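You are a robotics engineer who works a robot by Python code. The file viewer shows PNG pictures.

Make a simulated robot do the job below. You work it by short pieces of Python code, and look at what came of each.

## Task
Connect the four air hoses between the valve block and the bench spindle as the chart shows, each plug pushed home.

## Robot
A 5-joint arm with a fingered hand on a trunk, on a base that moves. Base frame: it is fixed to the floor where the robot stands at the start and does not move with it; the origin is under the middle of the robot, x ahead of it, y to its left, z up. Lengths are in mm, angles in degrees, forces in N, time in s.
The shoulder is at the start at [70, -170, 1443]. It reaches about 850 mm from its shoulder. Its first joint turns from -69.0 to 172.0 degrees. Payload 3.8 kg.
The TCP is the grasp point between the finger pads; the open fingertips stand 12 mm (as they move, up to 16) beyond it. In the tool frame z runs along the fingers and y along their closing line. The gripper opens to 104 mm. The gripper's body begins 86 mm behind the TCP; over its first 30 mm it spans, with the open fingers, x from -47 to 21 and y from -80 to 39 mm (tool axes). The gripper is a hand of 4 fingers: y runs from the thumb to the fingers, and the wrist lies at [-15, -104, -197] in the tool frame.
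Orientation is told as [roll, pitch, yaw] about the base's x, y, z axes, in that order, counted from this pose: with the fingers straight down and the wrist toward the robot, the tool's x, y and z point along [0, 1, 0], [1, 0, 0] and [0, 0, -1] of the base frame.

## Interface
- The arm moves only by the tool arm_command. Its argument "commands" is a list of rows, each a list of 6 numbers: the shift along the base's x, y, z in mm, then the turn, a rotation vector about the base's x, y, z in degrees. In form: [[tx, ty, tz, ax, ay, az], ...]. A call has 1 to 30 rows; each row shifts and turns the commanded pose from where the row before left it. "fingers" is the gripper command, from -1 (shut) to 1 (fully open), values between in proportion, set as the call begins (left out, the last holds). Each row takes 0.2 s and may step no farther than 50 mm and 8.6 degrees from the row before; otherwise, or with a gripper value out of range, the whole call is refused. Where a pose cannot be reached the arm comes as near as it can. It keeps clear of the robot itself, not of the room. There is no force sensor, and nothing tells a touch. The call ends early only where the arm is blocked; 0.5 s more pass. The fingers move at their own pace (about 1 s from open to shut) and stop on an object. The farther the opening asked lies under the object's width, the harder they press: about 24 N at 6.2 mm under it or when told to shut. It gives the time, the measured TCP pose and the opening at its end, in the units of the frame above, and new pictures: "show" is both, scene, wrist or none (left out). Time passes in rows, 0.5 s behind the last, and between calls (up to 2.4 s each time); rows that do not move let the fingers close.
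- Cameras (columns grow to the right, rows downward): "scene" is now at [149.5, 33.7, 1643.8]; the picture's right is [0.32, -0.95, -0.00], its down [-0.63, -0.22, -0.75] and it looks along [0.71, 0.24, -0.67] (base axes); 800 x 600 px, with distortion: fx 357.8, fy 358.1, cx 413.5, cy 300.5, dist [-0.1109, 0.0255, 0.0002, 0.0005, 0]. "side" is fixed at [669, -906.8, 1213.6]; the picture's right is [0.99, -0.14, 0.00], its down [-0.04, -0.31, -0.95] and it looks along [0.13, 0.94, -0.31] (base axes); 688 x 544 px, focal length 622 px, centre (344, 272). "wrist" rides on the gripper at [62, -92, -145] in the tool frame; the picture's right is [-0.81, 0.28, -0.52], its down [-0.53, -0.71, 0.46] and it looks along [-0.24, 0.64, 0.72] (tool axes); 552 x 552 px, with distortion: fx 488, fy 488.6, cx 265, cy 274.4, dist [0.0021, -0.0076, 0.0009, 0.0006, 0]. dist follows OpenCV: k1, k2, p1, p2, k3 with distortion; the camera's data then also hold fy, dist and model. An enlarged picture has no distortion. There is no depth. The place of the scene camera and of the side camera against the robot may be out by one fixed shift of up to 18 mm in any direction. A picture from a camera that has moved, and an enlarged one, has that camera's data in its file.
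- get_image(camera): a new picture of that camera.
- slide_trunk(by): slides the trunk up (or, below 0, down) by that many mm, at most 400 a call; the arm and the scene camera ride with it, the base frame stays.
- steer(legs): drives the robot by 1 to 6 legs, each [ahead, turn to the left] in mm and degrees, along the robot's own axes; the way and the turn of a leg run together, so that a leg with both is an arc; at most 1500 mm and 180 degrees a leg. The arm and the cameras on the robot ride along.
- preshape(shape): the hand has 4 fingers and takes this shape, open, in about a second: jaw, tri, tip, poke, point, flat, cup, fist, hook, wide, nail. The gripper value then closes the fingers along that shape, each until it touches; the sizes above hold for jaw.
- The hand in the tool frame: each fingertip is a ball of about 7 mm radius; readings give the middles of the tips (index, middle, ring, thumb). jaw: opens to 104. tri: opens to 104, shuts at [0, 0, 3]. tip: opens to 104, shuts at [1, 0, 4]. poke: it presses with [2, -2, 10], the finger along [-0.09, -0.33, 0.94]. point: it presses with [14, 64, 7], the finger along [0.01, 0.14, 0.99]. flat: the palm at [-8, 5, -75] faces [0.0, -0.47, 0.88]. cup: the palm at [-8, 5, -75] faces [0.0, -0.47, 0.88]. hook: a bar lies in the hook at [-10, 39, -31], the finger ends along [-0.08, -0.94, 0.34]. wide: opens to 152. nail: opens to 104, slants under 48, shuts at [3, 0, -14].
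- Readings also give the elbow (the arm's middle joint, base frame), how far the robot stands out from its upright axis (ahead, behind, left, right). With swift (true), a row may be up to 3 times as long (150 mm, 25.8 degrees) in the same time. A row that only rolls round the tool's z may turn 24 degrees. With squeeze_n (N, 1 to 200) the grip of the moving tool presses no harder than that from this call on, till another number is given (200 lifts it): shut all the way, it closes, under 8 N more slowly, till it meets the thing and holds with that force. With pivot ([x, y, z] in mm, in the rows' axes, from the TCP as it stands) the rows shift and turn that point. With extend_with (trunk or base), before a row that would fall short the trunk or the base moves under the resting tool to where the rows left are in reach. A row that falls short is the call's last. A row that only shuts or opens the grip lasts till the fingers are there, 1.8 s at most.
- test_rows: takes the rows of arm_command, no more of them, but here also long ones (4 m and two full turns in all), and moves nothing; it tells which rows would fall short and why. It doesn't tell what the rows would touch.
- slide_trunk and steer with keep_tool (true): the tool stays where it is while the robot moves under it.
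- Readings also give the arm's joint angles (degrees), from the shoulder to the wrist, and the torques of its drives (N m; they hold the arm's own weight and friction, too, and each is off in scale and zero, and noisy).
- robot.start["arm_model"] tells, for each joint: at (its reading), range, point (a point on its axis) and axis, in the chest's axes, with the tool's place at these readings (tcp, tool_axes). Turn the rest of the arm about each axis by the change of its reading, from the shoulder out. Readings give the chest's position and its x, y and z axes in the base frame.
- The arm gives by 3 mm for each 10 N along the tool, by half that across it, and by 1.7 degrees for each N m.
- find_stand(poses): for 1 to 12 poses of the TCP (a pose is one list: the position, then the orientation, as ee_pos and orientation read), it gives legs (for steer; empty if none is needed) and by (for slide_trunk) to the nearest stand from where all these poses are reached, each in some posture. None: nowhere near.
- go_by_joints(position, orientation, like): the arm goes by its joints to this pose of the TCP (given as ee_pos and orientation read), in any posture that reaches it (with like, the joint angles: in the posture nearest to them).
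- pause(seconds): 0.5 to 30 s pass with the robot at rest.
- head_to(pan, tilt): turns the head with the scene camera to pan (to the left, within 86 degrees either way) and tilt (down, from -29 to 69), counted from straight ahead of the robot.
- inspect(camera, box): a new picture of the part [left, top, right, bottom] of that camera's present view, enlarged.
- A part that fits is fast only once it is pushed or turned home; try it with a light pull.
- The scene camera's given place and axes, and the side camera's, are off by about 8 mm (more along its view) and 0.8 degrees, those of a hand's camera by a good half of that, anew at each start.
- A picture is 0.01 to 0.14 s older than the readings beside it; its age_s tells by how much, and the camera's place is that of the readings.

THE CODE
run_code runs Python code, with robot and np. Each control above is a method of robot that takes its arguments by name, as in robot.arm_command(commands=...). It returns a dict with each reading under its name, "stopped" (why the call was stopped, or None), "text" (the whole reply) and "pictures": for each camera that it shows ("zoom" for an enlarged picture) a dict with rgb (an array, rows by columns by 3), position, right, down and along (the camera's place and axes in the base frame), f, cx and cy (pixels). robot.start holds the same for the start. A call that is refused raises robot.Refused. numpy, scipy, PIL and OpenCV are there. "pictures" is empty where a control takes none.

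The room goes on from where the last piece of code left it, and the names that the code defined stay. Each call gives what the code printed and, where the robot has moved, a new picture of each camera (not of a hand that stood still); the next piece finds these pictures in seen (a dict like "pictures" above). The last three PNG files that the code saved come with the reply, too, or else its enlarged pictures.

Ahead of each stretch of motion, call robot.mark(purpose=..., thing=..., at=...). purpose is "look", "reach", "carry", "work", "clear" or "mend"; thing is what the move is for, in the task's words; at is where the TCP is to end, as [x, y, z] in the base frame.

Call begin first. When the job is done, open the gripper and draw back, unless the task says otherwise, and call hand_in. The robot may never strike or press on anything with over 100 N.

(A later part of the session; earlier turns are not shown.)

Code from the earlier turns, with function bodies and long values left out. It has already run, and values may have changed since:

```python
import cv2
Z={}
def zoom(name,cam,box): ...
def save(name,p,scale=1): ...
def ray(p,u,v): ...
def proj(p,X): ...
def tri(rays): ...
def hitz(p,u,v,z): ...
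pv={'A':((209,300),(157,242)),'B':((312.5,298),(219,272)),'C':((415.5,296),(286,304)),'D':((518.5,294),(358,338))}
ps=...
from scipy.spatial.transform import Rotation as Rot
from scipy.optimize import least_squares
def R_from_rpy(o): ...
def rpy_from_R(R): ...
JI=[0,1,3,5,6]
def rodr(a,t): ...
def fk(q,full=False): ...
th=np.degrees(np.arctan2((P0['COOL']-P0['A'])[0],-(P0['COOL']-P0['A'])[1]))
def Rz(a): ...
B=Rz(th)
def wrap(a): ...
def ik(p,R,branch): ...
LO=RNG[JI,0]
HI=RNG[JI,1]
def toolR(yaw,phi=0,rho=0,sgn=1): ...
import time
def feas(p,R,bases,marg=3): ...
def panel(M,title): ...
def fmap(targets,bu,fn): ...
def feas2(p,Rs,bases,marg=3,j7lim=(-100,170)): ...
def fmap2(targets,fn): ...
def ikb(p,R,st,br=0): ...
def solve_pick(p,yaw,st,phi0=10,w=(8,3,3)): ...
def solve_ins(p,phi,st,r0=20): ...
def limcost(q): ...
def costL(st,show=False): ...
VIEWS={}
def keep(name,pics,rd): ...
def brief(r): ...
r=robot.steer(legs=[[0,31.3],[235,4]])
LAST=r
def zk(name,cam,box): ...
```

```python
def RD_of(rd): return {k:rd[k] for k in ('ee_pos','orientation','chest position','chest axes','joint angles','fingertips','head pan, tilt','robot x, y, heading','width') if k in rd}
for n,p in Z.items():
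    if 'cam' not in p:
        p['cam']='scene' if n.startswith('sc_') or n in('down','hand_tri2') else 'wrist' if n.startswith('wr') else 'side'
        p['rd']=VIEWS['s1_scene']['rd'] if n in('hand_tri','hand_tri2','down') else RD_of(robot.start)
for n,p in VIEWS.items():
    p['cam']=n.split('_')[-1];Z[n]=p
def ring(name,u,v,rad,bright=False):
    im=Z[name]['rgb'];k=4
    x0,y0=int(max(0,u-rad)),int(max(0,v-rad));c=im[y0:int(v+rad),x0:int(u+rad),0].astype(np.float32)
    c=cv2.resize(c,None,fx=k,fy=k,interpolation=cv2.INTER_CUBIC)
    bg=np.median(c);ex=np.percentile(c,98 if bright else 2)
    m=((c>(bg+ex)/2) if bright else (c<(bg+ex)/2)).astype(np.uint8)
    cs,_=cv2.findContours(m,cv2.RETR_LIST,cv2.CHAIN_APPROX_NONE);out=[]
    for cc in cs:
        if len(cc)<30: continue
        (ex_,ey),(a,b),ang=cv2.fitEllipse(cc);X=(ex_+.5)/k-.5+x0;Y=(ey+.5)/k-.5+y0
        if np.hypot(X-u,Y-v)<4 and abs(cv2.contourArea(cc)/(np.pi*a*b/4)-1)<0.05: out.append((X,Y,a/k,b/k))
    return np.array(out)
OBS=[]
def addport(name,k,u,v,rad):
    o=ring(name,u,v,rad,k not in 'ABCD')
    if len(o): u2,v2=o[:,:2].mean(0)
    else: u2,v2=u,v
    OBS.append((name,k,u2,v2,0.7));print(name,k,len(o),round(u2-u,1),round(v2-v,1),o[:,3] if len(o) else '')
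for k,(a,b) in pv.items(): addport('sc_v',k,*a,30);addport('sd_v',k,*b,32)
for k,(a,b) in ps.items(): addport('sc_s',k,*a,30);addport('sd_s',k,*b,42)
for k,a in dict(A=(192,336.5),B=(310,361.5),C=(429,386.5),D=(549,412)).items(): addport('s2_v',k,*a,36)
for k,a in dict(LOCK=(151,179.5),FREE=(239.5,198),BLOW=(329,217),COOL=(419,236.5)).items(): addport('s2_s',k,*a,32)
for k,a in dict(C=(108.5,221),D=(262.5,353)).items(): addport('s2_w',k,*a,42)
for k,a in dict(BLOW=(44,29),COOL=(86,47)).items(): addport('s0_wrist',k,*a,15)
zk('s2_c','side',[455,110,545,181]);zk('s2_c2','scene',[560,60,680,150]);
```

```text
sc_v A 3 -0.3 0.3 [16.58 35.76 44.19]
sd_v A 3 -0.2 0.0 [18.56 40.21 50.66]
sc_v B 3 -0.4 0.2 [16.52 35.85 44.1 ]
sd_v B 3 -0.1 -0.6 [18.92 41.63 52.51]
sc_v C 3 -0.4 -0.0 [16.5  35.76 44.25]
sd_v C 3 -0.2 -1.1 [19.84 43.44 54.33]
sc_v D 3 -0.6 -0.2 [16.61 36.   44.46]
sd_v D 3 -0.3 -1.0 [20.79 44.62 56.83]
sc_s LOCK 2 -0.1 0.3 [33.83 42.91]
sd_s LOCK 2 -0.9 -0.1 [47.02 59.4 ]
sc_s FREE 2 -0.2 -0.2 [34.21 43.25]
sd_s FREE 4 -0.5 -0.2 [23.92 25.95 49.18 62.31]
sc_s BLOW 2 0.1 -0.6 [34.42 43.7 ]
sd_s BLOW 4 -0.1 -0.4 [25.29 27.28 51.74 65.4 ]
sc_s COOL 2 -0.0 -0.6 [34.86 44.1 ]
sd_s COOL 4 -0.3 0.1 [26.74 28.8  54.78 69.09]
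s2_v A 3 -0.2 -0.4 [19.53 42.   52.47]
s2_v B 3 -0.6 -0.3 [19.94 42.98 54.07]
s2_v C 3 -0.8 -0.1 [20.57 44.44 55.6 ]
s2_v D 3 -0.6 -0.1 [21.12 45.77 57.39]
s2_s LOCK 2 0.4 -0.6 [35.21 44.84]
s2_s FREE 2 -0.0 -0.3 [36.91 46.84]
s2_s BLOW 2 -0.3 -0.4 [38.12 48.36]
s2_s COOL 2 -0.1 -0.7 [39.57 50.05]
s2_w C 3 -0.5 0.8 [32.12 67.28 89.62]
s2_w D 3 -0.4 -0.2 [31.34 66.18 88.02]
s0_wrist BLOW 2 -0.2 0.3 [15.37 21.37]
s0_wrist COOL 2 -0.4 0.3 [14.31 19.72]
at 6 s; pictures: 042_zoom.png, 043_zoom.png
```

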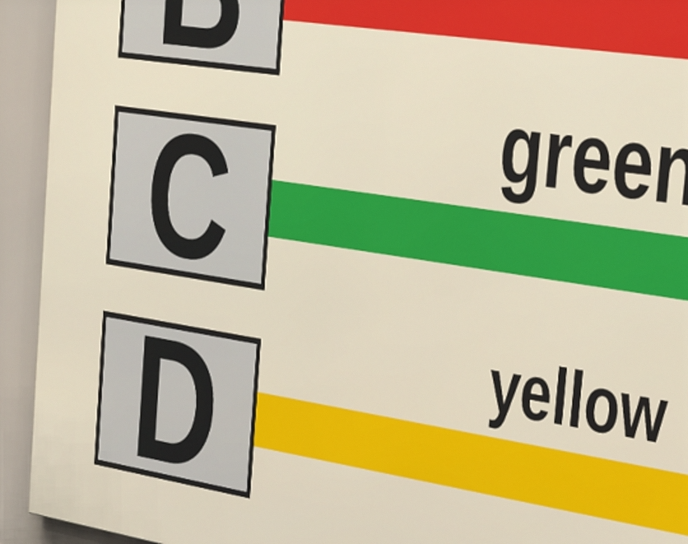

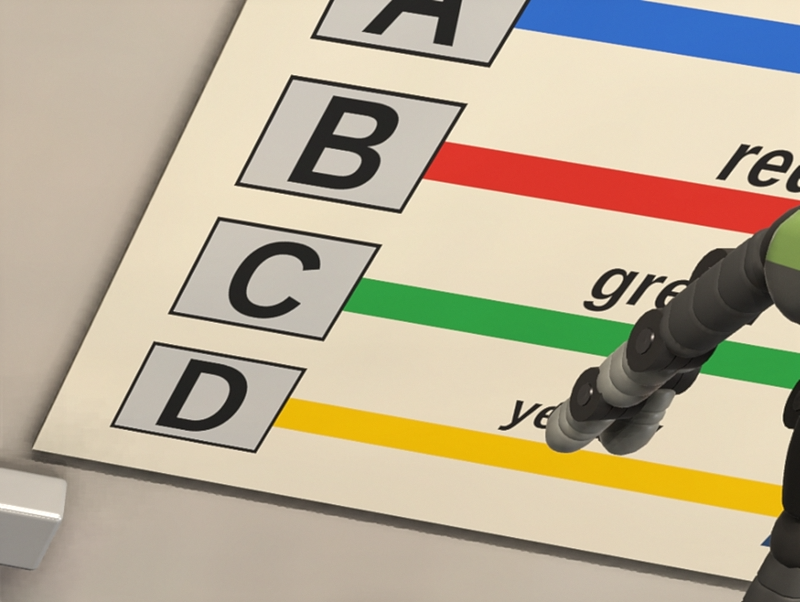

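```python
nm=['cTL','cTR','cBR','cBL','dTL','dTR','dBR','dBL']
for n,pts in {'s2_c':[(115,106),(276,125),(264,290),(106,263),(104,311),(261,338),(250,497),(95,464)],
 's2_c2':[(218,217),(382,244),(325,339),(169,313),(155,342),(307,368),(255,452),(110,425)],
 's2_w2':[(340,15),(484,155),(415,231),(279,102),(262,127),(393,254),(336,317),(212,200)]}.items():
    for k,a in zip(nm,pts): OBS.append((n,k,a[0]-.3,a[1]-.3,1.2))
cols=['blue','red','yellow','green']
for n,side,pts,s in [('sc_r','R',[(272,94),(470,171),(546,361),(639,492)],1.5),('sd_r','R',[(567,133),(637,284),(316,352),(145,431)],1.5),('wr_r','R',[(189,85),(326,212),(275,376),(278,501)],1.5),
   ('sc_l','L',[(103,100),(271,129),(208,385),(213,514)],1.5),('s2_l','L',[(133,80),(293,154),(182,405),(164,531)],1.5),('sd_l','L',[(548,163),(589,224),(217,263),(60,292)],3),('s2_s','R',[(537,371),(701,494)],1.5)]:
    for c,a in zip(cols,pts): OBS.append((n,'tip'+side+c,*a,s))
OBS+=[('s2_h','f3',168,455,3),('s2_h','f0',440,437,3),('s2_h','f1',495,445,3),('hand_tri','f3',77,418,3),('hand_tri','f1',589,423,3),('s2_w2','f0',423,412,4),('s2_w2','f1',507,463,4),('s2_c2','f0',567,431,3),('s2_c2','f1',627,432,3)]
CAMS=['scene','side','wrist']
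CAL={c:np.zeros(6) for c in CAMS};CAL['shift']=np.zeros(3)
def corr(p,cal=None,nz=None):
    cal=cal or CAL;c=cal[p['cam']]
    M=np.stack([p['right'],p['down'],p['along']],1)
    U,_,Vt=np.linalg.svd(M);M=U@Vt
    pos=np.array(p['position'])+M@c[:3]
    M=M@Rot.from_rotvec(c[3:],degrees=True).as_matrix()
    if p['cam']!='wrist': pos=pos+cal['shift']
    if nz is not None:
        Rn=Rot.from_rotvec(nz[3:],degrees=True).as_matrix()
        piv=np.array(p['rd']['ee_pos']) if p['cam']=='wrist' else pos
        pos=piv+Rn@(pos-piv)+nz[:3];M=Rn@M
    q=dict(p);q.update(position=pos,right=M[:,0],down=M[:,1],along=M[:,2]);return q
PN=['A','B','C','D','LOCK','FREE','BLOW','COOL']
def portpos(g,k):
    i=PN.index(k)
    return Rz(g[0])@np.array([g[1] if i<4 else g[4],g[2]-50*i if i<4 else g[5]-50*(i-4),g[3]])
def gkey(p): return (p['cam'],tuple(p['rd']['ee_pos']) if p['cam']=='wrist' else tuple(np.round(p['position'],1)))
LM={};G0=np.array([th,881,-86,885,881,-388.])
def BA(verbose=True):
    global G0
    lms=sorted({o[1] for o in OBS if o[1] not in PN and o[1] not in('f0','f1','f3')})
    groups=sorted({gkey(Z[o[0]]) for o in OBS if Z[o[0]]['cam']!='side'}|{('wrist',tuple(Z[o[0]]['rd']['ee_pos'])) for o in OBS if o[1] in('f0','f1','f3')})
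    for l in lms:
        if l not in LM:
            rs=[ray(corr(Z[o[0]]),o[2],o[3]) for o in OBS if o[1]==l];LM[l]=tri(rs)[0]
    x0=np.r_[CAL['scene'],CAL['side'],CAL['wrist'],CAL['shift'],G0,np.ravel([LM[l] for l in lms]),np.zeros(6*len(groups))]
    byv={}
    for o in OBS: byv.setdefault(o[0],[]).append(o)
    def un(x):
        cal=dict(scene=x[:6],side=x[6:12],wrist=x[12:18],shift=x[18:21]);g=x[21:27]
        L=dict(zip(lms,x[27:27+3*len(lms)].reshape(-1,3)));N=dict(zip(groups,x[27+3*len(lms):].reshape(-1,6)));return cal,g,L,N
    def f(x,det=False):
        cal,g,L,N=un(x);res=[];D=[]
        pp={k:portpos(g,k) for k in PN}
        for n,os in byv.items():
            p=Z[n];q=corr(p,cal,N.get(gkey(p)));X=[]
            for o in os:
                if o[1] in PN: X.append(pp[o[1]])
                elif o[1] in L: X.append(L[o[1]])
                else:
                    rd=p['rd'];nz=N[('wrist',tuple(rd['ee_pos']))]
                    X.append(np.array(rd['ee_pos'])+nz[:3]+Rot.from_rotvec(nz[3:],degrees=True).as_matrix()@R_from_rpy(rd['orientation'])@np.array(rd['fingertips'][int(o[1][1])]))
            e=proj(q,X)-np.array([o[2:4] for o in os]);res.append((e/np.array([[o[4]] for o in os])).ravel())
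            if det: D+=[(n,o[1],ee) for o,ee in zip(os,e)]
        if det: return D
        res+= [cal['scene']/[6,6,8,.6,.6,.6],cal['side']/[6,6,8,.6,.6,.6],cal['wrist']/[3,3,4,.4,.4,.4],cal['shift']/8]
        for k,nz in N.items(): res.append(nz/([.5,.5,.5,.1,.1,.1] if k[0]=='wrist' else [1,1,1,.15,.15,.15]))
        res.append(np.array([(L[l][2]-(g[3]-42))/1.0 for l in lms if l.startswith('tip')]));res.append([(g[1]-g[4])/1.])
        return np.concatenate(res)
    s=least_squares(f,x0,loss='soft_l1',f_scale=2.,max_nfev=15)
    cal,g,L,N=un(s.x);CAL.update(cal);G0=g;LM.update(L)
    sd_=np.sqrt(np.diag(np.linalg.inv(s.jac.T@s.jac)))
    if verbose:
        print('cost',s.cost,'n',len(s.fun));
        for k in cal: print(k,cal[k])
        print('sd wrist',sd_[12:18]);print('g',g,'sd',sd_[21:27])
        for l in lms:
            if l.startswith('tip'): print(l,Rz(g[0]).T@L[l])
        for k,nz in N.items(): print(k[0],np.array(k[1]),nz)
        for n,l,e in f(s.x,True):
            if np.abs(e).max()>2.5: print('  res',n,l,e)
    return N
t=time.time();N=BA();print(time.time()-t)
```

```text
cost 1019.1343156874966 n 234
scene [ 0.18 -0.01  0.25  0.18  0.08  0.01]
side [ 0.02  0.15  0.46 -0.34 -0.31  0.09]
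wrist [ 0.27 -0.26 -0.92  0.51  0.25  0.85]
shift [ 0.23  0.31 -0.54]
sd wrist [1.48 1.32 2.72 0.31 0.27 0.25]
g [  21.13  880.82  -85.94  883.26  880.04 -387.58] sd [0.24 2.08 4.34 2.77 2.26 4.33]
tipLblue [812.63 100.73 846.21]
tipLgreen [593.89  40.71 844.1 ]
tipLred [792.76  18.73 844.73]
tipLyellow [653.95  44.69 844.37]
tipRblue [ 832.6  -634.36  838.22]
tipRgreen [ 589.88 -696.74  836.08]
tipRred [ 775.78 -717.24  838.12]
tipRyellow [ 660.02 -692.16  836.2 ]
scene [ 149.5   33.7 1643.8] [-0.06 -0.03  0.02 -0.22 -0.02  0.07]
scene [ 289.   193.5 1603. ] [ 0.22 -0.05 -0.27  0.18 -0.02 -0.19]
wrist [ 570.4 -434.3 1153.7] [-0.17 -0.01  0.18 -0.    0.    0.  ]
wrist [ 570.5 -434.3 1153.7] [-0.13  0.02 -0.03  0.12  0.26  0.08]
wrist [ 910.6  100.8 1153.5] [-0.18 -0.18  1.34  0.74 -0.18 -0.35]
  res sd_v A [9.15 0.41]
  res sd_v B [8.08 0.07]
  res sd_v C [ 6.84 -0.3 ]
  res sd_v D [ 5.6  -0.79]
  res sd_s LOCK [2.61 0.47]
  res s2_v C [-0.82 -2.75]
  res s2_v D [-1.1  -3.96]
  res s2_s LOCK [ 1.18 -3.6 ]
  res s2_s FREE [ 0.96 -4.5 ]
  res s2_s BLOW [ 0.54 -5.41]
  res s2_s COOL [ 0.26 -6.34]
  res s2_s tipRblue [-3.09 -2.29]
  res s2_s tipRred [-2.97 -3.89]
  res s2_w C [-8.71 21.79]
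  res s2_w D [-0.2  25.98]
  res s0_wrist BLOW [-1.65 -4.77]
  res s0_wrist COOL [-0.53 -4.14]
  res s2_c cTL [-0.47  3.92]
  res s2_c cTR [-3.07  4.14]
  res s2_c cBR [-2.57 -0.61]
  res s2_c dTR [-4.73  0.25]
  res s2_c dBR [-3.97 -2.43]
  res s2_c dBL [-0.57 -3.03]
  res s2_c2 cTL [ 3.7  13.77]
  res s2_c2 cTR [ 0.63 11.37]
  res s2_c2 cBR [ 0.91 10.45]
  res s2_c2 cBL [ 4.38 12.13]
  res s2_c2 dTL [ 4.71 11.01]
  res s2_c2 dTR [1.93 9.33]
  res s2_c2 dBR [2.78 7.69]
  res s2_c2 dBL [ 5.53 10.68]
  res s2_c2 f0 [-22.28  27.79]
  res s2_c2 f1 [-28.97  27.5 ]
  res s2_w2 cTL [  1.21 -12.36]
  res s2_w2 cTR [  9.52 -11.34]
  res s2_w2 cBR [ 6.79 -4.62]
  res s2_w2 cBL [ 0.66 -5.78]
  res s2_w2 dTL [ 0.59 -3.62]
  res s2_w2 dTR [ 7.66 -4.22]
  res s2_w2 dBR [4.66 0.61]
  res s2_w2 f0 [-11.64  -5.87]
  res s2_w2 f1 [-12.73  -3.39]
  res sc_r tipRblue [0.39 3.68]
  res sc_r tipRyellow [-6.01 -0.59]
  res sc_r tipRgreen [-6.95 -2.9 ]
  res sd_r tipRblue [-8.55  7.44]
  res sd_r tipRred [-12.1    6.44]
  res sd_r tipRyellow [-7.4  5.1]
  res sd_r tipRgreen [-7.21  3.32]
  res wr_r tipRred [2.99 2.74]
  res wr_r tipRyellow [-0.16  2.53]
  res wr_r tipRgreen [-0.71  5.47]
  res sc_l tipLblue [-3.22 -0.41]
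  res sc_l tipLred [-2.89  0.12]
  res sc_l tipLyellow [-4.21  1.08]
  res sc_l tipLgreen [-4.68  1.52]
  res s2_l tipLblue [-2.57  1.08]
  res sd_l tipLblue [  5.13 -12.07]
  res sd_l tipLred [  3.79 -11.35]
  res sd_l tipLyellow [  5.77 -13.81]
  res sd_l tipLgreen [  6.62 -14.66]
  res s2_h f3 [10.84 56.89]
  res s2_h f0 [ 5.24 48.09]
  res s2_h f1 [ 7.08 50.72]
  res hand_tri f3 [36.43 44.54]
  res hand_tri f1 [26.18 45.6 ]
6.606569766998291
at 6 s; pictures: none, as the robot has not moved
```

```python
_ls=least_squares
def least_squares(f,x0,**k):
    if k.get('loss')=='soft_l1':
        return _ls(f,x0,method='lm',x_scale='jac')
    return _ls(f,x0,**k)
t=time.time();N=BA();print(time.time()-t)
```

```text
cost 15.902984138292206 n 234
scene [ 7.13  3.19  3.47 -0.11 -0.37 -0.7 ]
side [-1.4   0.    9.93 -0.56 -0.32  0.23]
wrist [-1.55 -2.54 -6.45  0.04  0.15  0.17]
shift [ 4.58 -2.06 -8.48]
sd wrist [0.89 0.81 0.71 0.14 0.15 0.11]
g [  21.6   878.47  -94.43  870.51  878.5  -394.27] sd [0.13 0.95 2.06 0.7  1.08 2.1 ]
tipLblue [813.02  90.03 828.46]
tipLgreen [594.08  28.43 828.48]
tipLred [792.66   7.79 828.3 ]
tipLyellow [654.06  32.81 828.4 ]
tipRblue [ 833.11 -640.6   828.72]
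tipRgreen [ 587.47 -703.58  829.07]
tipRred [ 776.17 -723.49  828.83]
tipRyellow [ 657.69 -698.94  828.89]
scene [ 149.5   33.7 1643.8] [ 0.11 -0.19 -0.2  -0.03  0.    0.01]
scene [ 289.   193.5 1603. ] [-0.02  0.01  0.11  0.02  0.01  0.02]
wrist [ 570.4 -434.3 1153.7] [-0.16 -0.02 -0.18  0.   -0.   -0.  ]
wrist [ 570.5 -434.3 1153.7] [ 0.01 -0.18  0.04 -0.02 -0.02 -0.06]
wrist [ 910.6  100.8 1153.5] [ 0.13  0.2   0.18 -0.01  0.02  0.03]
  res s2_c2 f0 [ 4.13 -0.36]
  res s2_w2 f1 [-3.11  0.34]
  res s2_h f0 [-3.73 -0.24]
3.4988715648651123
at 6 s; pictures: none, as the robot has not moved
```

```python
def setB():
    global B,th,ZP,ZA
    th=G0[0];B=Rz(th);ZP=G0[3];ZA=ZP-42
setB()
def stand(rd=None):
    rd=rd or LAST;c=B.T@np.array(rd['chest position']);ax=np.array(rd['chest axes'])
    return np.array([c[0],c[1],np.degrees(np.arctan2(ax[0][1],ax[0][0]))-th,c[2]])
def pose(rd=None):
    rd=rd or LAST;return B.T@np.array(rd['ee_pos']),B.T@R_from_rpy(rd['orientation'])
def qnow(rd=None): return np.array((rd or LAST)['joint angles'])[JI]
def fkb(q,st):
    p,R=fk(q);Rb=Rz(st[2]);return Rb@p+np.array([st[0],st[1],st[3]]),Rb@R
def rows_from(p0,R0_,path):
    rows=[]
    for p,R in path:
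        rows.append([float(x) for x in np.r_[B@(p-p0),B@Rot.from_matrix(R@R0_.T).as_rotvec(degrees=True)]]);p0,R0_=p,R
    return rows
ST=stand();print(ST,pose()[0],fkb(qnow(),ST)[0],ikb(*pose(),ST,1))
q=corr(Z['s2_l'])
for c,a,b in zip(cols,[(133,80),(293,154),(182,405),(164,531)],[(245,101),(407,181),(303,432),(288,562)]):
    A_,B_=B.T@hitz(q,*a,ZA),B.T@hitz(q,*b,ZA);d=A_-B_;print(c,A_,np.linalg.norm(d),np.degrees(np.arctan2(d[1],d[0])))
tipb=B.T@LM['tipLblue']
for h in (0,20,40,60,80):
    print(h,solve_pick([tipb[0],tipb[1]-33,ZA+5+h],90,ST))
x,qh,res,_=solve_pick([tipb[0],tipb[1]-33,ZA+5+60],90,ST)
q0=qnow()
for s in np.linspace(0,1,11):
    qq=q0+(qh-q0)*s;p,R=fkb(qq,ST);print(round(s,1),qq,p,R[:,2])
```

```text
[ 227.     46.05   13.58 1442.9 ] [ 883.74 -241.57 1153.5 ] [ 881.65 -241.99 1152.47] (array([-53.19, 133.15,  87.21,   2.6 , 133.  ]), -0.2100643191295518)
blue [812.96  89.51 828.51] 54.66230323993323 92.11237310385468
red [792.26   7.31 828.51] 54.731886061934354 89.11090795564681
yellow [653.89  32.43 828.51] 54.977061315531216 90.82282063026916
green [594.01  28.06 828.51] 55.09946074934588 89.64607393932373
0 (array([ 2.26, 10.43,  0.08]), array([ 16.28,  -1.5 ,  59.  , -37.16,  14.74]), -4.7801031394727325e-05, np.float64(0.10133390496117736))
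20 (array([ 2.32, 10.44,  0.08]), array([ 14.93,  -1.56,  65.18, -41.99,  14.65]), -4.844780273112091e-05, np.float64(0.10640136914245382))
40 (array([ 2.37, 10.46,  0.09]), array([ 14.  ,  -1.62,  70.63, -46.51,  14.57]), -4.9109810960788845e-05, np.float64(0.11195101360103604))
60 (array([ 2.44, 10.47,  0.09]), array([ 13.4 ,  -1.68,  75.54, -50.81,  14.48]), -4.9779715695496715e-05, np.float64(0.11799402917088828))
80 (array([ 2.5 , 10.48,  0.09]), array([ 13.09,  -1.74,  79.99, -54.96,  14.41]), -5.044962067451096e-05, np.float64(0.124536168049129))
0.0 [-53.1 132.9  87.5   2.5 132.9] [ 881.65 -241.99 1152.47] [-0. -0. -1.]
0.1 [-46.45 119.44  86.3   -2.83 121.06] [ 890.65 -320.95 1172.48] [ 0.18 -0.02 -0.98]
0.2 [-39.8  105.98  85.11  -8.16 109.22] [ 881.32 -391.31 1171.28] [ 0.31 -0.07 -0.95]
0.3 [-33.15  92.53  83.91 -13.49  97.38] [ 860.01 -443.89 1146.52] [ 0.37 -0.14 -0.92]
0.4 [-26.5   79.07  82.71 -18.82  85.53] [ 834.35 -470.09 1100.18] [ 0.38 -0.19 -0.9 ]
0.5 [-19.85  65.61  81.52 -24.15  73.69] [ 811.7  -463.22 1038.7 ] [ 0.35 -0.21 -0.91]
0.6 [-13.2   52.15  80.32 -29.49  61.85] [ 797.47 -419.65  972.35] [ 0.28 -0.19 -0.94]
0.7 [ -6.55  38.69  79.12 -34.82  50.01] [ 793.88 -339.65  913.56] [ 0.21 -0.12 -0.97]
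0.8 [  0.1   25.24  77.93 -40.15  38.17] [ 799.27 -227.61  874.77] [ 0.13 -0.03 -0.99]
0.9 [  6.75  11.78  76.73 -45.48  26.33] [808.3  -91.72 866.12] [ 0.05  0.08 -1.  ]
1.0 [ 13.4   -1.68  75.54 -50.81  14.48] [813.03  57.09 893.54] [-0.01  0.18 -0.98]
at 6 s; pictures: none, as the robot has not moved
```

```python
BOXES=[((878,-279,820),(937,-59,921)),((888,-260,820),(930,-78,955)),((878,-579,820),(937,-359,921)),((935,-760,820),(1075,-285,965)),
 ((1100,-2000,0),(1300,2000,3000)),((770,140,820),(900,420,960)),((800,-1000,700),(1000,-790,1080))]
def handsph(w):
    y=w/2+7
    return np.array([[9,y,4,8],[-9,y,4,8],[0,-y,4,8],[10,y*.85+16,-17,10],[-12,y*.85+18,-17,10],[8,y*.55+26,-42,10],[-14,y*.55+34,-45,10],[0,-y*.8-10,-22,10],[0,-y*.5-28,-60,15],[0,-50,-90,20],
      [-28,25,-42,10],[-28,0,-42,9],[-12,5,-100,35],[-12,-40,-130,38],[-15,-104,-197,45],[62,-92,-150,28]],float)
def clear(p,R,w,table=True):
    H=handsph(w);X=p+H[:,:3]@R.T;d=[]
    for lo,hi in BOXES:
        e=np.maximum(np.maximum(np.array(lo)-X,X-np.array(hi)),0);ins=np.minimum(X-np.array(lo),np.array(hi)-X).min(1)
        d.append(np.where(ins>0,-ins,np.linalg.norm(e,axis=1))-H[:,3])
    if table: d.append(X[:,2]-(ZA-8)-H[:,3])
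    return np.min(d)
def jpath(q0,q1,st,w=60,marg=45,n=14,extra=None):
    S_=np.linspace(0,1,n+1)
    c0=min(marg,clear(*fkb(q0,st),w));c1=min(marg,clear(*fkb(q1,st),w))
    def Q(x,s): return q0+(q1-q0)*s+4*s*(1-s)*x[:5]+10*s*(1-s)*(1-2*s)*x[5:]
    def f(x):
        P=[fkb(Q(x,s),st) for s in S_];r=[]
        for a,b in zip(P,P[1:]): r+=list((b[0]-a[0])/10)+list(Rot.from_matrix(b[1]@a[1].T).as_rotvec(degrees=True)/2)
        for s,(p,R) in zip(S_,P):
            m=min(marg,c0+s*marg*3,c1+(1-s)*marg*3)
            r.append(max(0,m-clear(p,R,w)));qq=Q(x,s);r+=list(np.maximum(0,LO+6-qq))+list(np.maximum(0,qq-HI+3))
            if extra: r+=list(extra(s,p,R,qq))
        return np.r_[r,x/10]
    s=_ls(f,np.zeros(10),max_nfev=40)
    return lambda t:Q(s.x,t)
def sample(fn,dmax=40,amax=7.5,ease=True):
    """fn(s)->(p,R); rows of even length"""
    S_=np.linspace(0,1,121);P=[fn(s) for s in S_]
    c=np.r_[0,np.cumsum([max(np.linalg.norm(b[0]-a[0])/dmax,Rot.from_matrix(b[1]@a[1].T).magnitude()*57.3/amax) for a,b in zip(P,P[1:])])]
    if ease and c[-1]>3:
        n=int(np.ceil(c[-1]+1));wt=np.ones(n);wt[0]=wt[-1]=.5
    else: n=max(1,int(np.ceil(c[-1])));wt=np.ones(n)
    tt=np.cumsum(wt)/wt.sum()*c[-1]
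    return [fn(np.interp(t_,c,S_)) for t_ in tt]
import io,contextlib
Qf=jpath(q0,qh,ST,w=100,marg=60)
for s in np.linspace(0,1,11):
    qq=Qf(s);p,R=fkb(qq,ST);print(round(s,1),qq,p,R[:,2],round(clear(p,R,100)))
path=sample(lambda s:fkb(Qf(s),ST))
rows=rows_from(*pose(),path);print(len(rows));print(robot.test_rows(commands=rows)['text'])
```

```text
0.0 [-53.1 132.9  87.5   2.5 132.9] [ 881.65 -241.99 1152.47] [-0. -0. -1.] 141
0.1 [-40.45 117.27  82.32   4.4  121.26] [ 908.66 -329.01 1220.6 ] [ 0.24  0.06 -0.97] 120
0.2 [-32.77 103.34  82.3    1.11 109.44] [ 895.86 -380.03 1212.74] [ 0.37  0.06 -0.93] 138
0.3 [-28.71  90.63  85.85  -6.04  97.51] [ 869.94 -394.25 1163.27] [ 0.42  0.03 -0.91] 167
0.4 [-26.89  78.72  91.35 -15.69  85.5 ] [ 835.52 -382.53 1100.78] [ 0.41 -0.03 -0.91] 154
0.5 [-25.95  67.13  97.21 -26.5   73.46] [ 794.85 -356.74 1041.75] [ 0.35 -0.09 -0.93] 118
0.6 [-24.52  55.42 101.81 -37.12  61.44] [ 754.17 -324.07  991.82] [ 0.26 -0.14 -0.96] 102
0.7 [-21.24  43.14 103.55 -46.21  49.49] [ 723.46 -283.56  948.95] [ 0.16 -0.15 -0.98] 95
0.8 [-14.74  29.83 100.82 -52.42  37.64] [ 715.4  -223.75  909.36] [ 0.06 -0.11 -0.99] 73
0.9 [ -3.65  15.04  92.02 -54.4   25.96] [ 744.16 -121.05  879.17] [-0.01  0.   -1.  ] 46
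1.0 [ 13.4   -1.68  75.54 -50.81  14.48] [813.03  57.09 893.54] [-0.01  0.18 -0.98] 59
24
every row is in reach
fingertips at the last pose, as now bent (base frame): [[786.0, 386.0, 891.0], [794.0, 370.0, 887.0], [745.0, 319.0, 943.0], [682.0, 330.0, 891.0]]
at 6 s; pictures: scene, wrist, side
```

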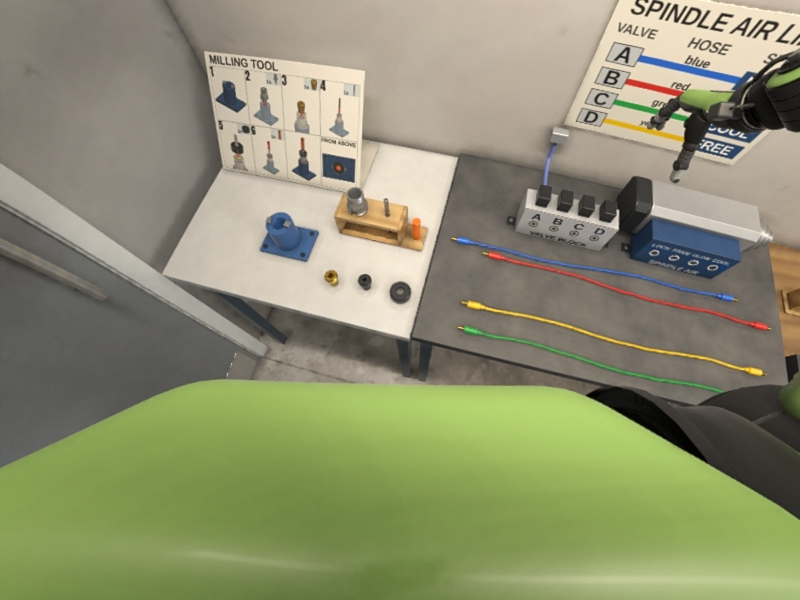

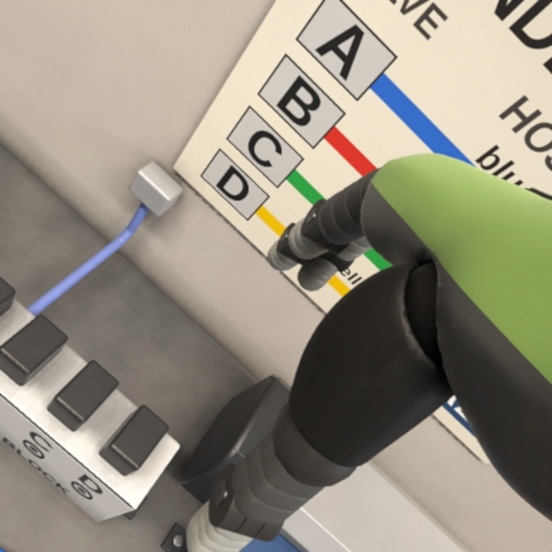

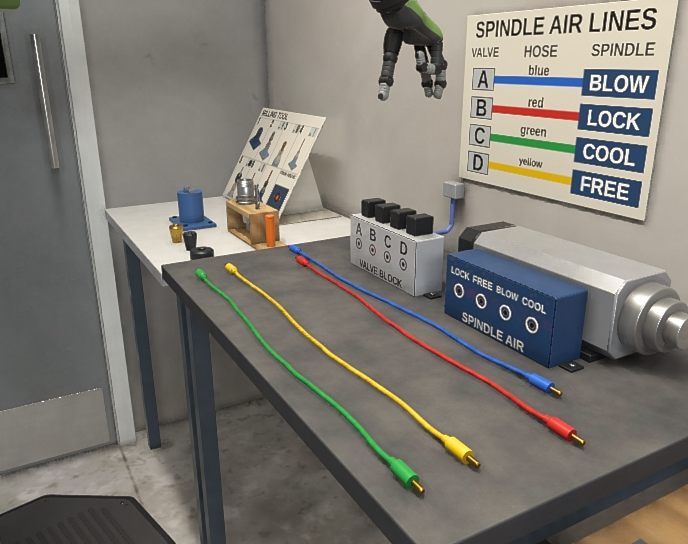

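```python
def jpath(q0,q1,st,w=60,marg=45,n=14,extra=None,wr=4):
    S_=np.linspace(0,1,n+1)
    c0=min(marg,clear(*fkb(q0,st),w));c1=min(marg,clear(*fkb(q1,st),w))
    def Q(x,s): return q0+(q1-q0)*s+4*s*(1-s)*x[:5]+10*s*(1-s)*(1-2*s)*x[5:]
    def f(x):
        x=x-10;P=[fkb(Q(x,s),st) for s in S_];r=[]
        for a,b in zip(P,P[1:]): r+=list((b[0]-a[0])/10)+list(Rot.from_matrix(b[1]@a[1].T).as_rotvec(degrees=True)/wr)
        for s,(p,R) in zip(S_,P):
            m=min(marg,c0+s*marg*3,c1+(1-s)*marg*3)
            r.append(max(0,m-clear(p,R,w)));qq=Q(x,s);r+=list(np.maximum(0,LO+6-qq))+list(np.maximum(0,qq-HI+3))
            if extra: r+=list(extra(s,p,R,qq))
        return np.r_[r,x/10]
    s=_ls(f,np.zeros(10)+10,max_nfev=60)
    return lambda t:Q(s.x-10,t)
Qf=jpath(q0,qh,ST,w=60,marg=55,extra=lambda s,p,R,q:[max(0,893+(1-s)*150-p[2])/3,max(0,p[2]-1160)/3])
for s in np.linspace(0,1,11):
    qq=Qf(s);p,R=fkb(qq,ST);print(round(s,1),qq,p,R[:,2],round(clear(p,R,60)))
path=sample(lambda s:fkb(Qf(s),ST))
rows=rows_from(*pose(),path);print(len(rows));tr=robot.test_rows(commands=rows);print(tr['text'])
```

```text
0.0 [-53.1 132.9  87.5   2.5 132.9] [ 881.65 -241.99 1152.47] [-0. -0. -1.] 152
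0.1 [-44.41 117.06  97.94  -4.78 122.29] [ 842.1  -251.79 1149.34] [ 0.1   0.12 -0.99] 186
0.2 [-37.12 100.02 105.83 -11.18 109.31] [ 811.03 -242.37 1136.45] [ 0.21  0.22 -0.95] 181
0.3 [-30.88  82.41 111.16 -16.86  94.75] [ 791.74 -222.05 1119.68] [ 0.33  0.27 -0.9 ] 174
0.4 [-25.32  64.91 113.92 -22.    79.4 ] [ 783.02 -197.31 1099.26] [ 0.43  0.28 -0.86] 162
0.5 [-20.09  48.15 114.09 -26.76  64.03] [ 781.78 -169.38 1072.59] [ 0.48  0.26 -0.84] 140
0.6 [-14.85  32.78 111.65 -31.31  49.44] [ 784.95 -134.82 1038.23] [ 0.48  0.22 -0.85] 109
0.7 [ -9.24  19.47 106.59 -35.82  36.41] [790.37 -89.56 998.4 ] [ 0.42  0.2  -0.88] 74
0.8 [ -2.89   8.85  98.89 -40.46  25.71] [796.69 -34.29 958.2 ] [ 0.31  0.2  -0.93] 54
0.9 [  4.53   1.58  88.55 -45.4   18.14] [803.5   21.26 922.42] [ 0.16  0.2  -0.97] 64
1.0 [ 13.4   -1.68  75.54 -50.81  14.48] [813.03  57.09 893.54] [-0.01  0.18 -0.98] 59
14
every row is in reach
fingertips at the last pose, as now bent (base frame): [[786.0, 386.0, 891.0], [794.0, 370.0, 887.0], [745.0, 319.0, 943.0], [682.0, 329.0, 891.0]]
at 6 s; pictures: scene, wrist, side
```

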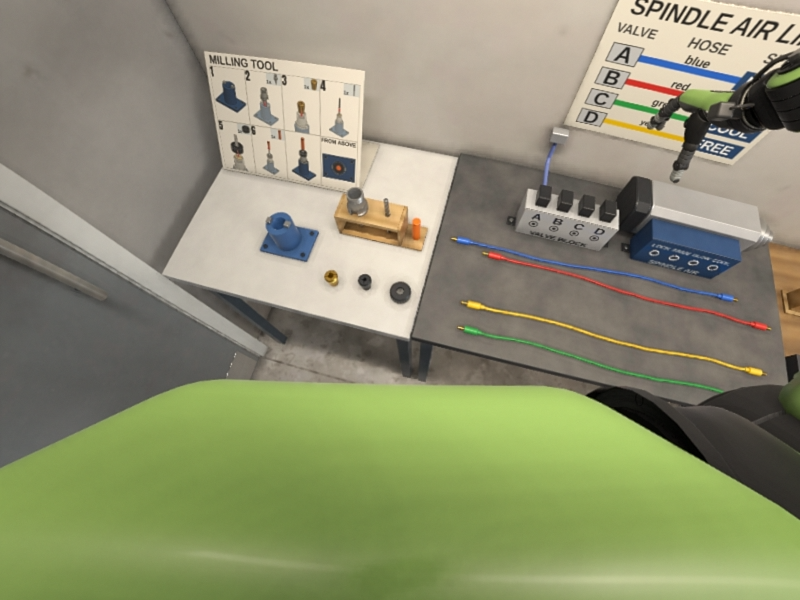

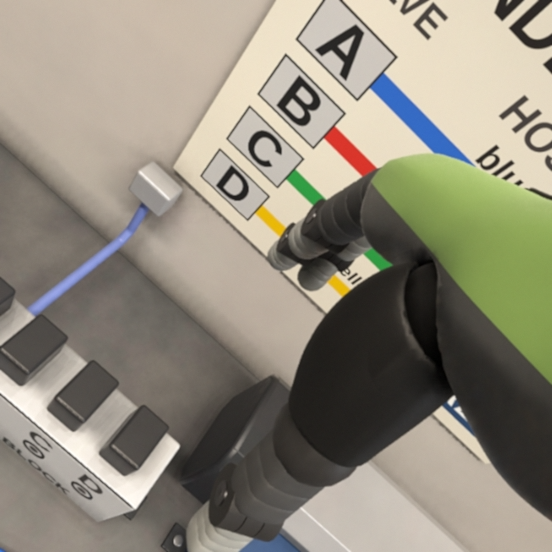

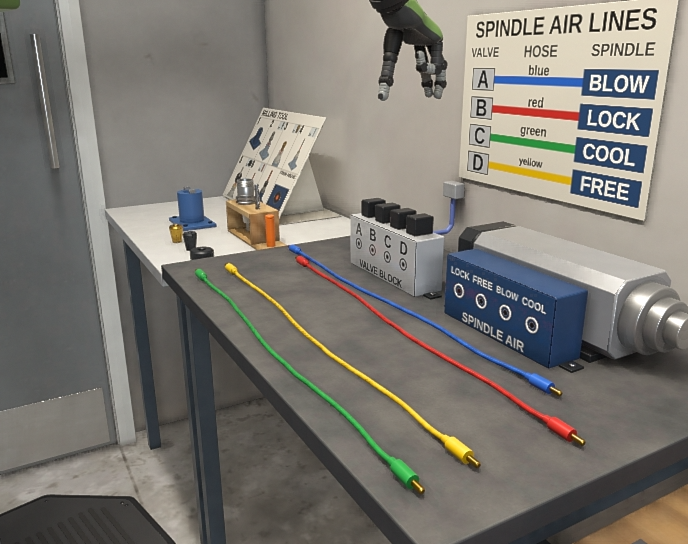

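```python
CMD=pose()
def fcmd(w): return float(np.clip(w/104*2-1,-1,1))
def go(path,w=None,sq=None,test=True,quiet=False):
    global CMD,LAST
    rows=rows_from(*CMD,path)
    if test:
        t_=robot.test_rows(commands=rows)
        if 'every row is in reach' not in t_['text']:
            print('NOT RUN:',t_['text']);raise RuntimeError('short')
    kw={}
    if w is not None: kw['fingers']=fcmd(w)
    if sq is not None: kw['squeeze_n']=sq
    r=robot.arm_command(commands=rows,**kw);LAST=r
    CMD=path[-1]
    p,R=pose()
    if r['stopped'] or 'short' in r['text']: print('!!',r['text'])
    if not quiet:
        print('t',r['time_s'],'pos',p,'err',p-CMD[0],'rot err',Rot.from_matrix(R@CMD[1].T).as_rotvec(degrees=True),'w',r['width'])
        print('  tips',r['fingertips'],'q',qnow(),'tau',np.array(r['joint torques'])[JI],'st',stand())
    return r
def mark(purpose,thing,p): robot.mark(purpose=purpose,thing=thing,at=[round(float(x),1) for x in B@np.array(p)])
path=sample(lambda s:fkb(Qf(s),ST),dmax=28,amax=5)
mark('reach','blue hose, left plug',[tipb[0],tipb[1]-33,ZA+5])
r=go(path,w=36);print(r['text'])
```

```text
t 10.0 pos [814.75  57.33 891.  ] err [ 1.72  0.25 -2.54] rot err [-0.19  0.41 -0.05] w 36.2
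  tips [[8.9, 24.7, 4.1], [-9.2, 25.0, 4.0], [-25.5, -7.5, -56.6], [0.5, -25.3, 3.1]] q [ 13.4  -1.7  75.5 -51.1  14.5] tau [11.23 -0.41  6.27  0.68  0.02] st [ 230.83   47.01   13.58 1443.9 ]
time_s: 10.0
ee_pos: [736.4, 353.3, 891.0]
orientation: [10.3, 0.5, 24.0]
width: 36.2
shape: tri
fingertips: [[8.9, 24.7, 4.1], [-9.2, 25.0, 4.0], [-25.5, -7.5, -56.6], [0.5, -25.3, 3.1]]
joint angles: [13.4, -1.7, 0.0, 75.5, 0.0, -51.1, 14.5]
joint torques: [11.23, -0.41, -0.3, 6.27, 0.11, 0.68, 0.02]
elbow: [434.5, 100.5, 1120.0]
joints allow a turn about the tool's z of: [0.0, 0.0]
trunk travel left (down, up): [-895.0, 45.0]
robot x, y, heading: [196.7, 129.0, 35.3]
stands out: [631.0, 272.0, 309.0, 309.0]
chest position: [197.3, 128.7, 1443.9]
chest axes: [[0.8173, 0.5763, -0.0002], [-0.5763, 0.8173, 0.0001], [0.0002, 0.0, 1.0]]
head pan, tilt: [0.1, 68.7]
at 10 s; pictures: scene, wrist, side
```

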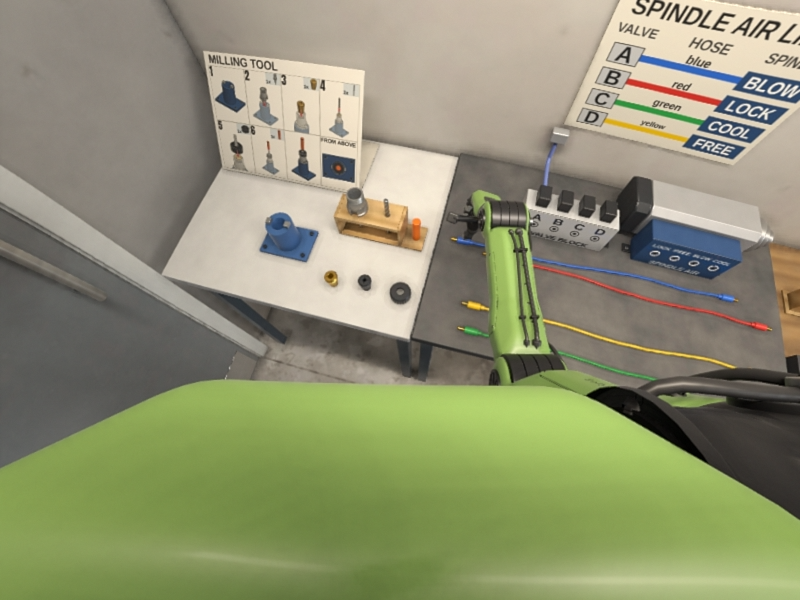

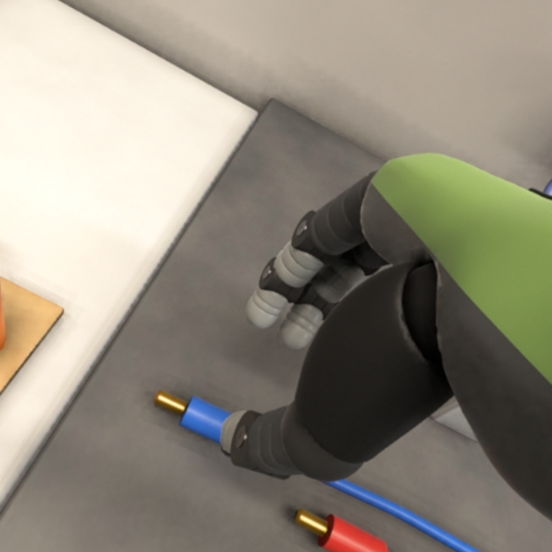

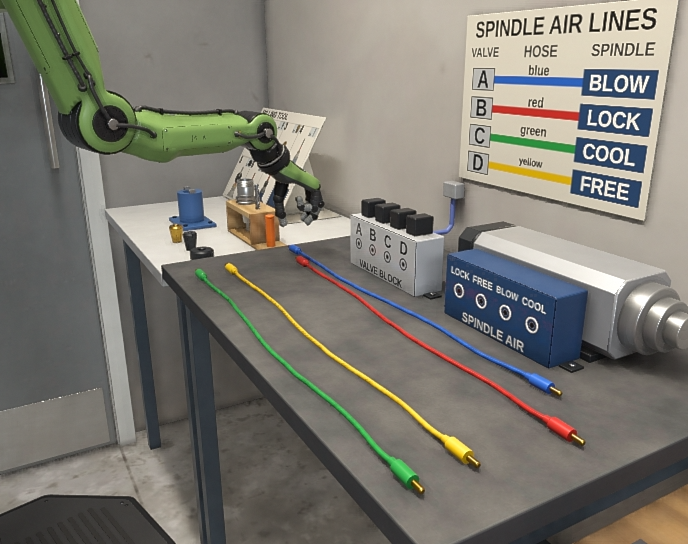

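```python
w0=robot.start['pictures']['wrist'];Rs=R_from_rpy(robot.start['orientation'])
Mw=np.stack([w0['right'],w0['down'],w0['along']],1)
CAM_R=Rs.T@Mw;CAM_P=Rs.T@(w0['position']-np.array(robot.start['ee_pos']))
print(CAM_P,CAM_R)
def tool_from_wrist(p):
    M=np.stack([p['right'],p['down'],p['along']],1);R=M@CAM_R.T;U,_,Vt=np.linalg.svd(R);R=U@Vt
    return p['position']-R@CAM_P,R
for n in ('s2_wrist','s2_w','s2_w2'):
    p,R=tool_from_wrist(Z[n]);print(n,p,rpy_from_R(R),Z[n]['rd']['ee_pos'])
print(Z['s2_scene']['position'],Z['s2_v']['position'],seen['scene']['position'])
p,R=tool_from_wrist(seen['wrist']);print(p,rpy_from_R(R),LAST['ee_pos'])
zk('s3_w','wrist',[140,280,412,552]);zk('s3_h','side',[245,180,360,271]);zk('s3_w2','wrist',[0,0,300,300]);
```

```text
[  62.96  -92.59 -144.2 ] [[-0.81 -0.53 -0.24]
 [ 0.27 -0.71  0.64]
 [-0.52  0.45  0.72]]
s2_wrist [ 911.79  100.42 1155.23] [ 0.02 -0.03 35.15] [910.6, 100.8, 1153.5]
s2_w [ 911.79  100.42 1155.23] [ 0.02 -0.03 35.15] [910.6, 100.8, 1153.5]
s2_w2 [ 911.79  100.42 1155.23] [ 0.02 -0.03 35.15] [910.6, 100.8, 1153.5]
[ 289.   193.5 1603. ] [ 289.   193.5 1603. ] [ 292.2  196.  1602.7]
[738.64 353.58 892.9 ] [10.45  0.48 24.12] [736.4, 353.3, 891.0]
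at 10 s; pictures: 051_zoom.png, 052_zoom.png, 053_zoom.png
```

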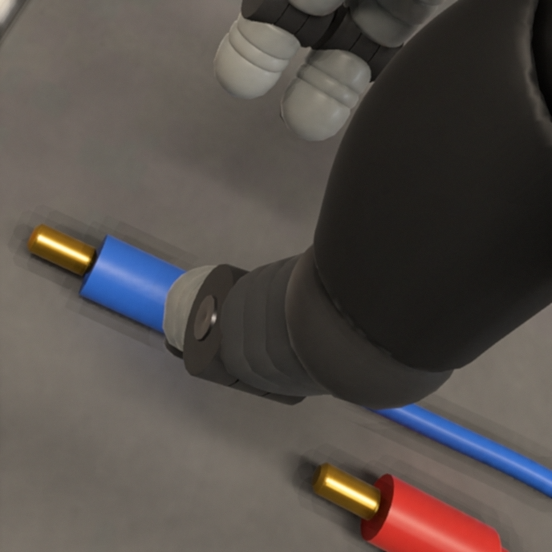

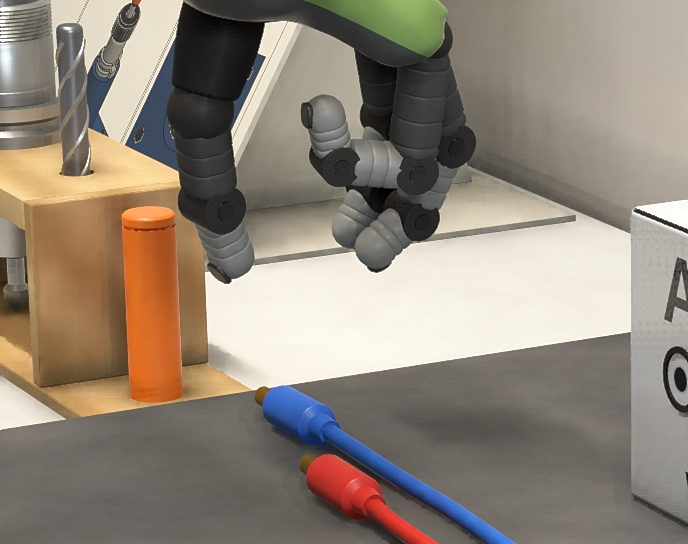

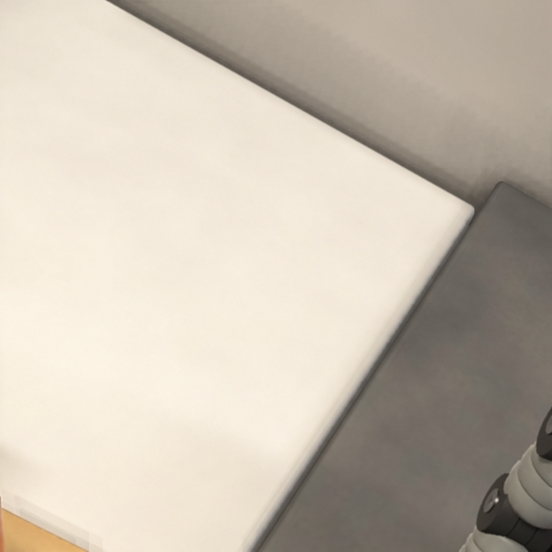

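```python
keep('s3',seen,LAST)
for n,p in VIEWS.items():
    p['cam']=n.split('_')[-1];Z[n]=p
for n in ('s0_wrist','s1_wrist','s2_wrist','s3_wrist'):
    p=Z[n];R=R_from_rpy(p['rd']['orientation']);M=np.stack([p['right'],p['down'],p['along']],1)
    print(n,R.T@(p['position']-np.array(p['rd']['ee_pos'])),Rot.from_matrix(R.T@M@CAM_R.T).as_rotvec(degrees=True))
a=cv2.cvtColor(Z['s2_scene']['rgb'],cv2.COLOR_RGB2GRAY).astype(np.float32);b=cv2.cvtColor(Z['s3_scene']['rgb'],cv2.COLOR_RGB2GRAY).astype(np.float32)
print(cv2.phaseCorrelate(a[40:320,180:420],b[40:320,180:420],cv2.createHanningWindow((240,280),cv2.CV_32F)))
X=B@np.array([800,400,820]);print(proj(Z['s2_scene'],X),proj(Z['s3_scene'],X))
q=corr(Z['s3_w'])
print(proj(q,LM['tipLblue']),proj(q,LM['tipLred']))
Rt=R_from_rpy(LAST['orientation']);F=np.array(LAST['ee_pos'])+np.array(LAST['fingertips'])@Rt.T
print(proj(q,F),proj(corr(Z['s3_h']),F),proj(corr(Z['s3_h']),[LM['tipLblue'],LM['tipLred']]))
```

```text
s0_wrist [  62.96  -92.59 -144.2 ] [ 0. -0. -0.]
s1_wrist [  62.96  -92.49 -144.2 ] [-0. -0.  0.]
s2_wrist [  61.89  -91.5  -146.17] [0.07 0.12 0.14]
s3_wrist [  62.08  -90.57 -146.37] [ 0.    0.15 -0.12]
((-0.26437994914898866, 0.04526486091106108), 0.995537895184976)
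[[333.46 223.13]] [[333.31 223.47]]
[[ 35.33 237.42]] [[321.11 478.79]]
[[246.53  74.79]
 [317.58 117.57]
 [585.35 198.37]
 [208.95 318.91]] [[348.47 234.93]
 [373.61 254.03]
 [323.09 116.64]
 [230.87 259.26]] [[260.33 394.14]
 [306.23 462.54]]
at 10 s; pictures: none, as the robot has not moved
```

```python
from scipy.ndimage import map_coordinates, gaussian_filter
Rm=Rot.from_rotvec([0.02,0.09,0.01],degrees=True).as_matrix();CAM_R=Rm@CAM_R;CAM_P=np.array([62.15,-91.8,-145.3])
def fixrd(p,wp):
    a,R=tool_from_wrist(wp);p['rd']=dict(p['rd']);p['rd']['ee_raw']=p['rd'].get('ee_raw',p['rd']['ee_pos']);p['rd']['ee_pos']=[float(x) for x in np.round(a,2)];p['rd']['orientation']=list(rpy_from_R(R))
for n,p in Z.items():
    pre=n.split('_')[0];fixrd(p,Z[pre+'_wrist'] if pre in('s2','s3') else Z['s0_wrist'])
PROF=dict(rp=3.4,rb=8.0,lp=16.0,lb=44.3)
def plug_contour(q,tip,a,parts='pb'):
    """a: unit vector toward the pin tip. Returns outline samples as (s, r, angle) and their 2D normals"""
    v=tip-25*a-q['position'];e1=np.cross(a,v);e1/=np.linalg.norm(e1);e2=np.cross(a,e1)
    if e2@v>0: e2=-e2
    front=(a@v)<0   # camera sees the front face
    pts=[];rp,rb,lp,lb=[PROF[k] for k in('rp','rb','lp','lb')]
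    dist=np.linalg.norm(np.cross(a,v))
    def side(s,r):
        k=r/dist
        for sg in(1,-1): pts.append((s,sg*r*np.sqrt(1-k*k),r*k,0,sg,0))
    for s in np.linspace(2.5,lp-3,7): side(s,rp)
    for s in np.linspace(lp+1.5,lb-1.5,14): side(s,rb)
    for t_ in np.linspace(-1.3,1.3,15):   # front rim of the body, outline part
        y,z=rb*np.sin(t_),rb*np.cos(t_)*(-1 if front else 1)
        if abs(y)>rp+1.2: pts.append((lp,y,z,1,0,0))
    for y in(-1.5,-.75,0,.75,1.5):
        c=abs(a@v)/np.linalg.norm(v);sn=np.sqrt(1-c*c);f_=1.5
        z=np.sqrt((rp-f_)**2+.01-min(y*y,(rp-f_)**2))+f_*c
        pts.append((f_-f_*sn,y,z*(-1 if front else 1),1,0,0))
    P=np.array(pts);return P,e1,e2
def lab(p):
    if 'lab' not in p:
        L=cv2.cvtColor(p['rgb'].astype(np.float32)/255,cv2.COLOR_RGB2Lab);L[...,0]*=0.5
        p['lab']=gaussian_filter(L,(.7,.7,0))
    return p['lab']
def plug_edges(p,q,tip,a,rng_mm):
    P,e1,e2=plug_contour(q,tip,a);X=tip-P[:,:1]*a+P[:,1:2]*e1+P[:,2:3]*e2
    uv=proj(q,X);out=[];L=lab(p);H,W=L.shape[:2]
    for i,(x,u) in enumerate(zip(X,uv)):
        if P[i,3]==0: tg=a;ot=e1*P[i,4]
        else: tg=np.cross(a,P[i,1]*e1+P[i,2]*e2);tg/=np.linalg.norm(tg)+1e-9;ot=a
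        tt=proj(q,x+tg)[0]-u;n=np.array([tt[1],-tt[0]])/(np.linalg.norm(tt)+1e-9)
        if n@(proj(q,x+ot)[0]-u)<0: n=-n
        sc_=q['f']/((x-q['position'])@q['along']);r_=rng_mm*sc_+1.5
        ts=np.arange(-r_-3,r_+3,.25);pp=u+ts[:,None]*n
        if pp.min()<1 or pp[:,0].max()>W-2 or pp[:,1].max()>H-2: continue
        v=np.stack([map_coordinates(L[...,k],[pp[:,1],pp[:,0]],order=1) for k in range(3)],1)
        g=np.linalg.norm(np.gradient(v,axis=0),axis=1);ch=np.hypot(v[:,1],v[:,2]-3)
        best=None
        for j in range(12,len(ts)-12):
            if g[j]>=g[j-1] and g[j]>g[j+1] and ch[j-10]>14 and np.linalg.norm(v[j-10,1:]-v[j+10,1:])>8:
                s_=np.linalg.norm(v[j-10]-v[j+10])*(1.0 if ch[j+10]<ch[j-10]*.6 else .5)
                if best is None or s_>best[0]: best=(s_,j)
        if best: out.append((P[i],n,pp[best[1]],sc_))
    return out
def fit_plug(names,tip,a,zfix=None,rngs=(3,1.5,.8),show=None,prior=(10,10)):
    """base frame; returns tip, axis"""
    tip=np.array(tip,float);a=np.array(a,float)/np.linalg.norm(a);qs=[corr(Z[n]) for n in names];t0,a0=tip.copy(),a.copy()
    for rg in rngs:
        E=[plug_edges(Z[n],q,tip,a,rg) for n,q in zip(names,qs)]
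        def mk(x):
            b1=np.cross(a,[0,0,1.]);b1/=np.linalg.norm(b1);b2=np.cross(b1,a);aa=a+np.radians(x[3])*b1+np.radians(x[4])*b2
            return tip+x[:3],aa/np.linalg.norm(aa)
        def f(x):
            t_,a_=mk(x-1);r=[]
            for q,e in zip(qs,E):
                if not e: continue
                _,e1,e2=plug_contour(q,t_,a_);P=np.array([k[0] for k in e]);uv=proj(q,t_-P[:,:1]*a_+P[:,1:2]*e1+P[:,2:3]*e2)
                r+=list(((uv-np.array([k[2] for k in e]))*np.array([k[1] for k in e])).sum(1)/np.array([k[3] for k in e])/.2)
            r+=list((t_-t0)/prior[0])+list((a_-a0)*57.3/prior[1])
            if zfix is not None: r+=[(t_[2]-zfix)/.1,a_[2]*57.3/.2]
            return np.array(r)
        s=_ls(f,np.ones(5),loss='cauchy',f_scale=1.5);tip,a=mk(s.x-1)
    ims=[]
    for n,q,e in zip(names,qs,E):
        P,e1,e2=plug_contour(q,tip,a);uv=proj(q,tip-P[:,:1]*a+P[:,1:2]*e1+P[:,2:3]*e2)
        c=uv.mean(0);h=int(np.abs(uv-c).max()*1.5+5);k=440/(2*h)
        M=np.array([[k,0,220-k*c[0]],[0,k,220-k*c[1]]]);im=cv2.warpAffine(Z[n]['rgb'],M,(440,440),flags=cv2.INTER_CUBIC)
        for u in uv: cv2.circle(im,tuple(np.round((u*k+M[:,2])*8).astype(int)),10,(255,0,255),-1,cv2.LINE_AA,3)
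        for z in e: cv2.circle(im,tuple(np.round((z[2]*k+M[:,2])*8).astype(int)),7,(0,255,255),-1,cv2.LINE_AA,3)
        ims.append(im)
    if show: save(show,np.hstack(ims))
    r=np.abs(s.fun[:sum(map(len,E))])*.2
    return tip,a,dict(n=[len(e) for e in E],med=round(float(np.median(r)),2),inl=int((r<.4).sum()))
def ang(a): return np.array([np.degrees(np.arctan2(a[1],a[0])),np.degrees(np.arcsin(a[2]))])
for c in('blue','red'):
  for names in (['s3_w'],['s2_l'],['sc_l'],['s3_w','s2_l','s3_h']):
    t_,a_,inf=fit_plug(names,LM['tipL'+c],B@[0,1,0],zfix=ZA if len(names)==1 else None,show='fit_'+c)
    print(c,names,B.T@t_,ang(B.T@a_),inf)
```

```text
blue ['s3_w'] [813.13  91.1  828.5 ] [90.6  -0.01] {'n': [45], 'med': 0.12, 'inl': 35}
blue ['s2_l'] [813.6   90.14 828.5 ] [90.66  0.04] {'n': [54], 'med': 0.2, 'inl': 37}
blue ['sc_l'] [813.71  90.77 828.51] [93.65 -0.04] {'n': [55], 'med': 0.39, 'inl': 29}
blue ['s3_w', 's2_l', 's3_h'] [813.18  90.02 828.54] [93.55  2.79] {'n': [47, 54, 43], 'med': 0.32, 'inl': 82}
red ['s3_w'] [797.08   3.17 814.97] [88.66  0.05] {'n': [41], 'med': 0.09, 'inl': 40}
red ['s2_l'] [792.78   7.16 828.51] [90.32  0.  ] {'n': [54], 'med': 0.28, 'inl': 33}
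red ['sc_l'] [793.07   8.42 828.51] [90.97 -0.02] {'n': [55], 'med': 0.35, 'inl': 30}
red ['s3_w', 's2_l', 's3_h'] [792.97   7.27 828.33] [87.98  0.95] {'n': [39, 51, 46], 'med': 0.19, 'inl': 99}
at 10 s; pictures: fit_blue.png, fit_red.png
```

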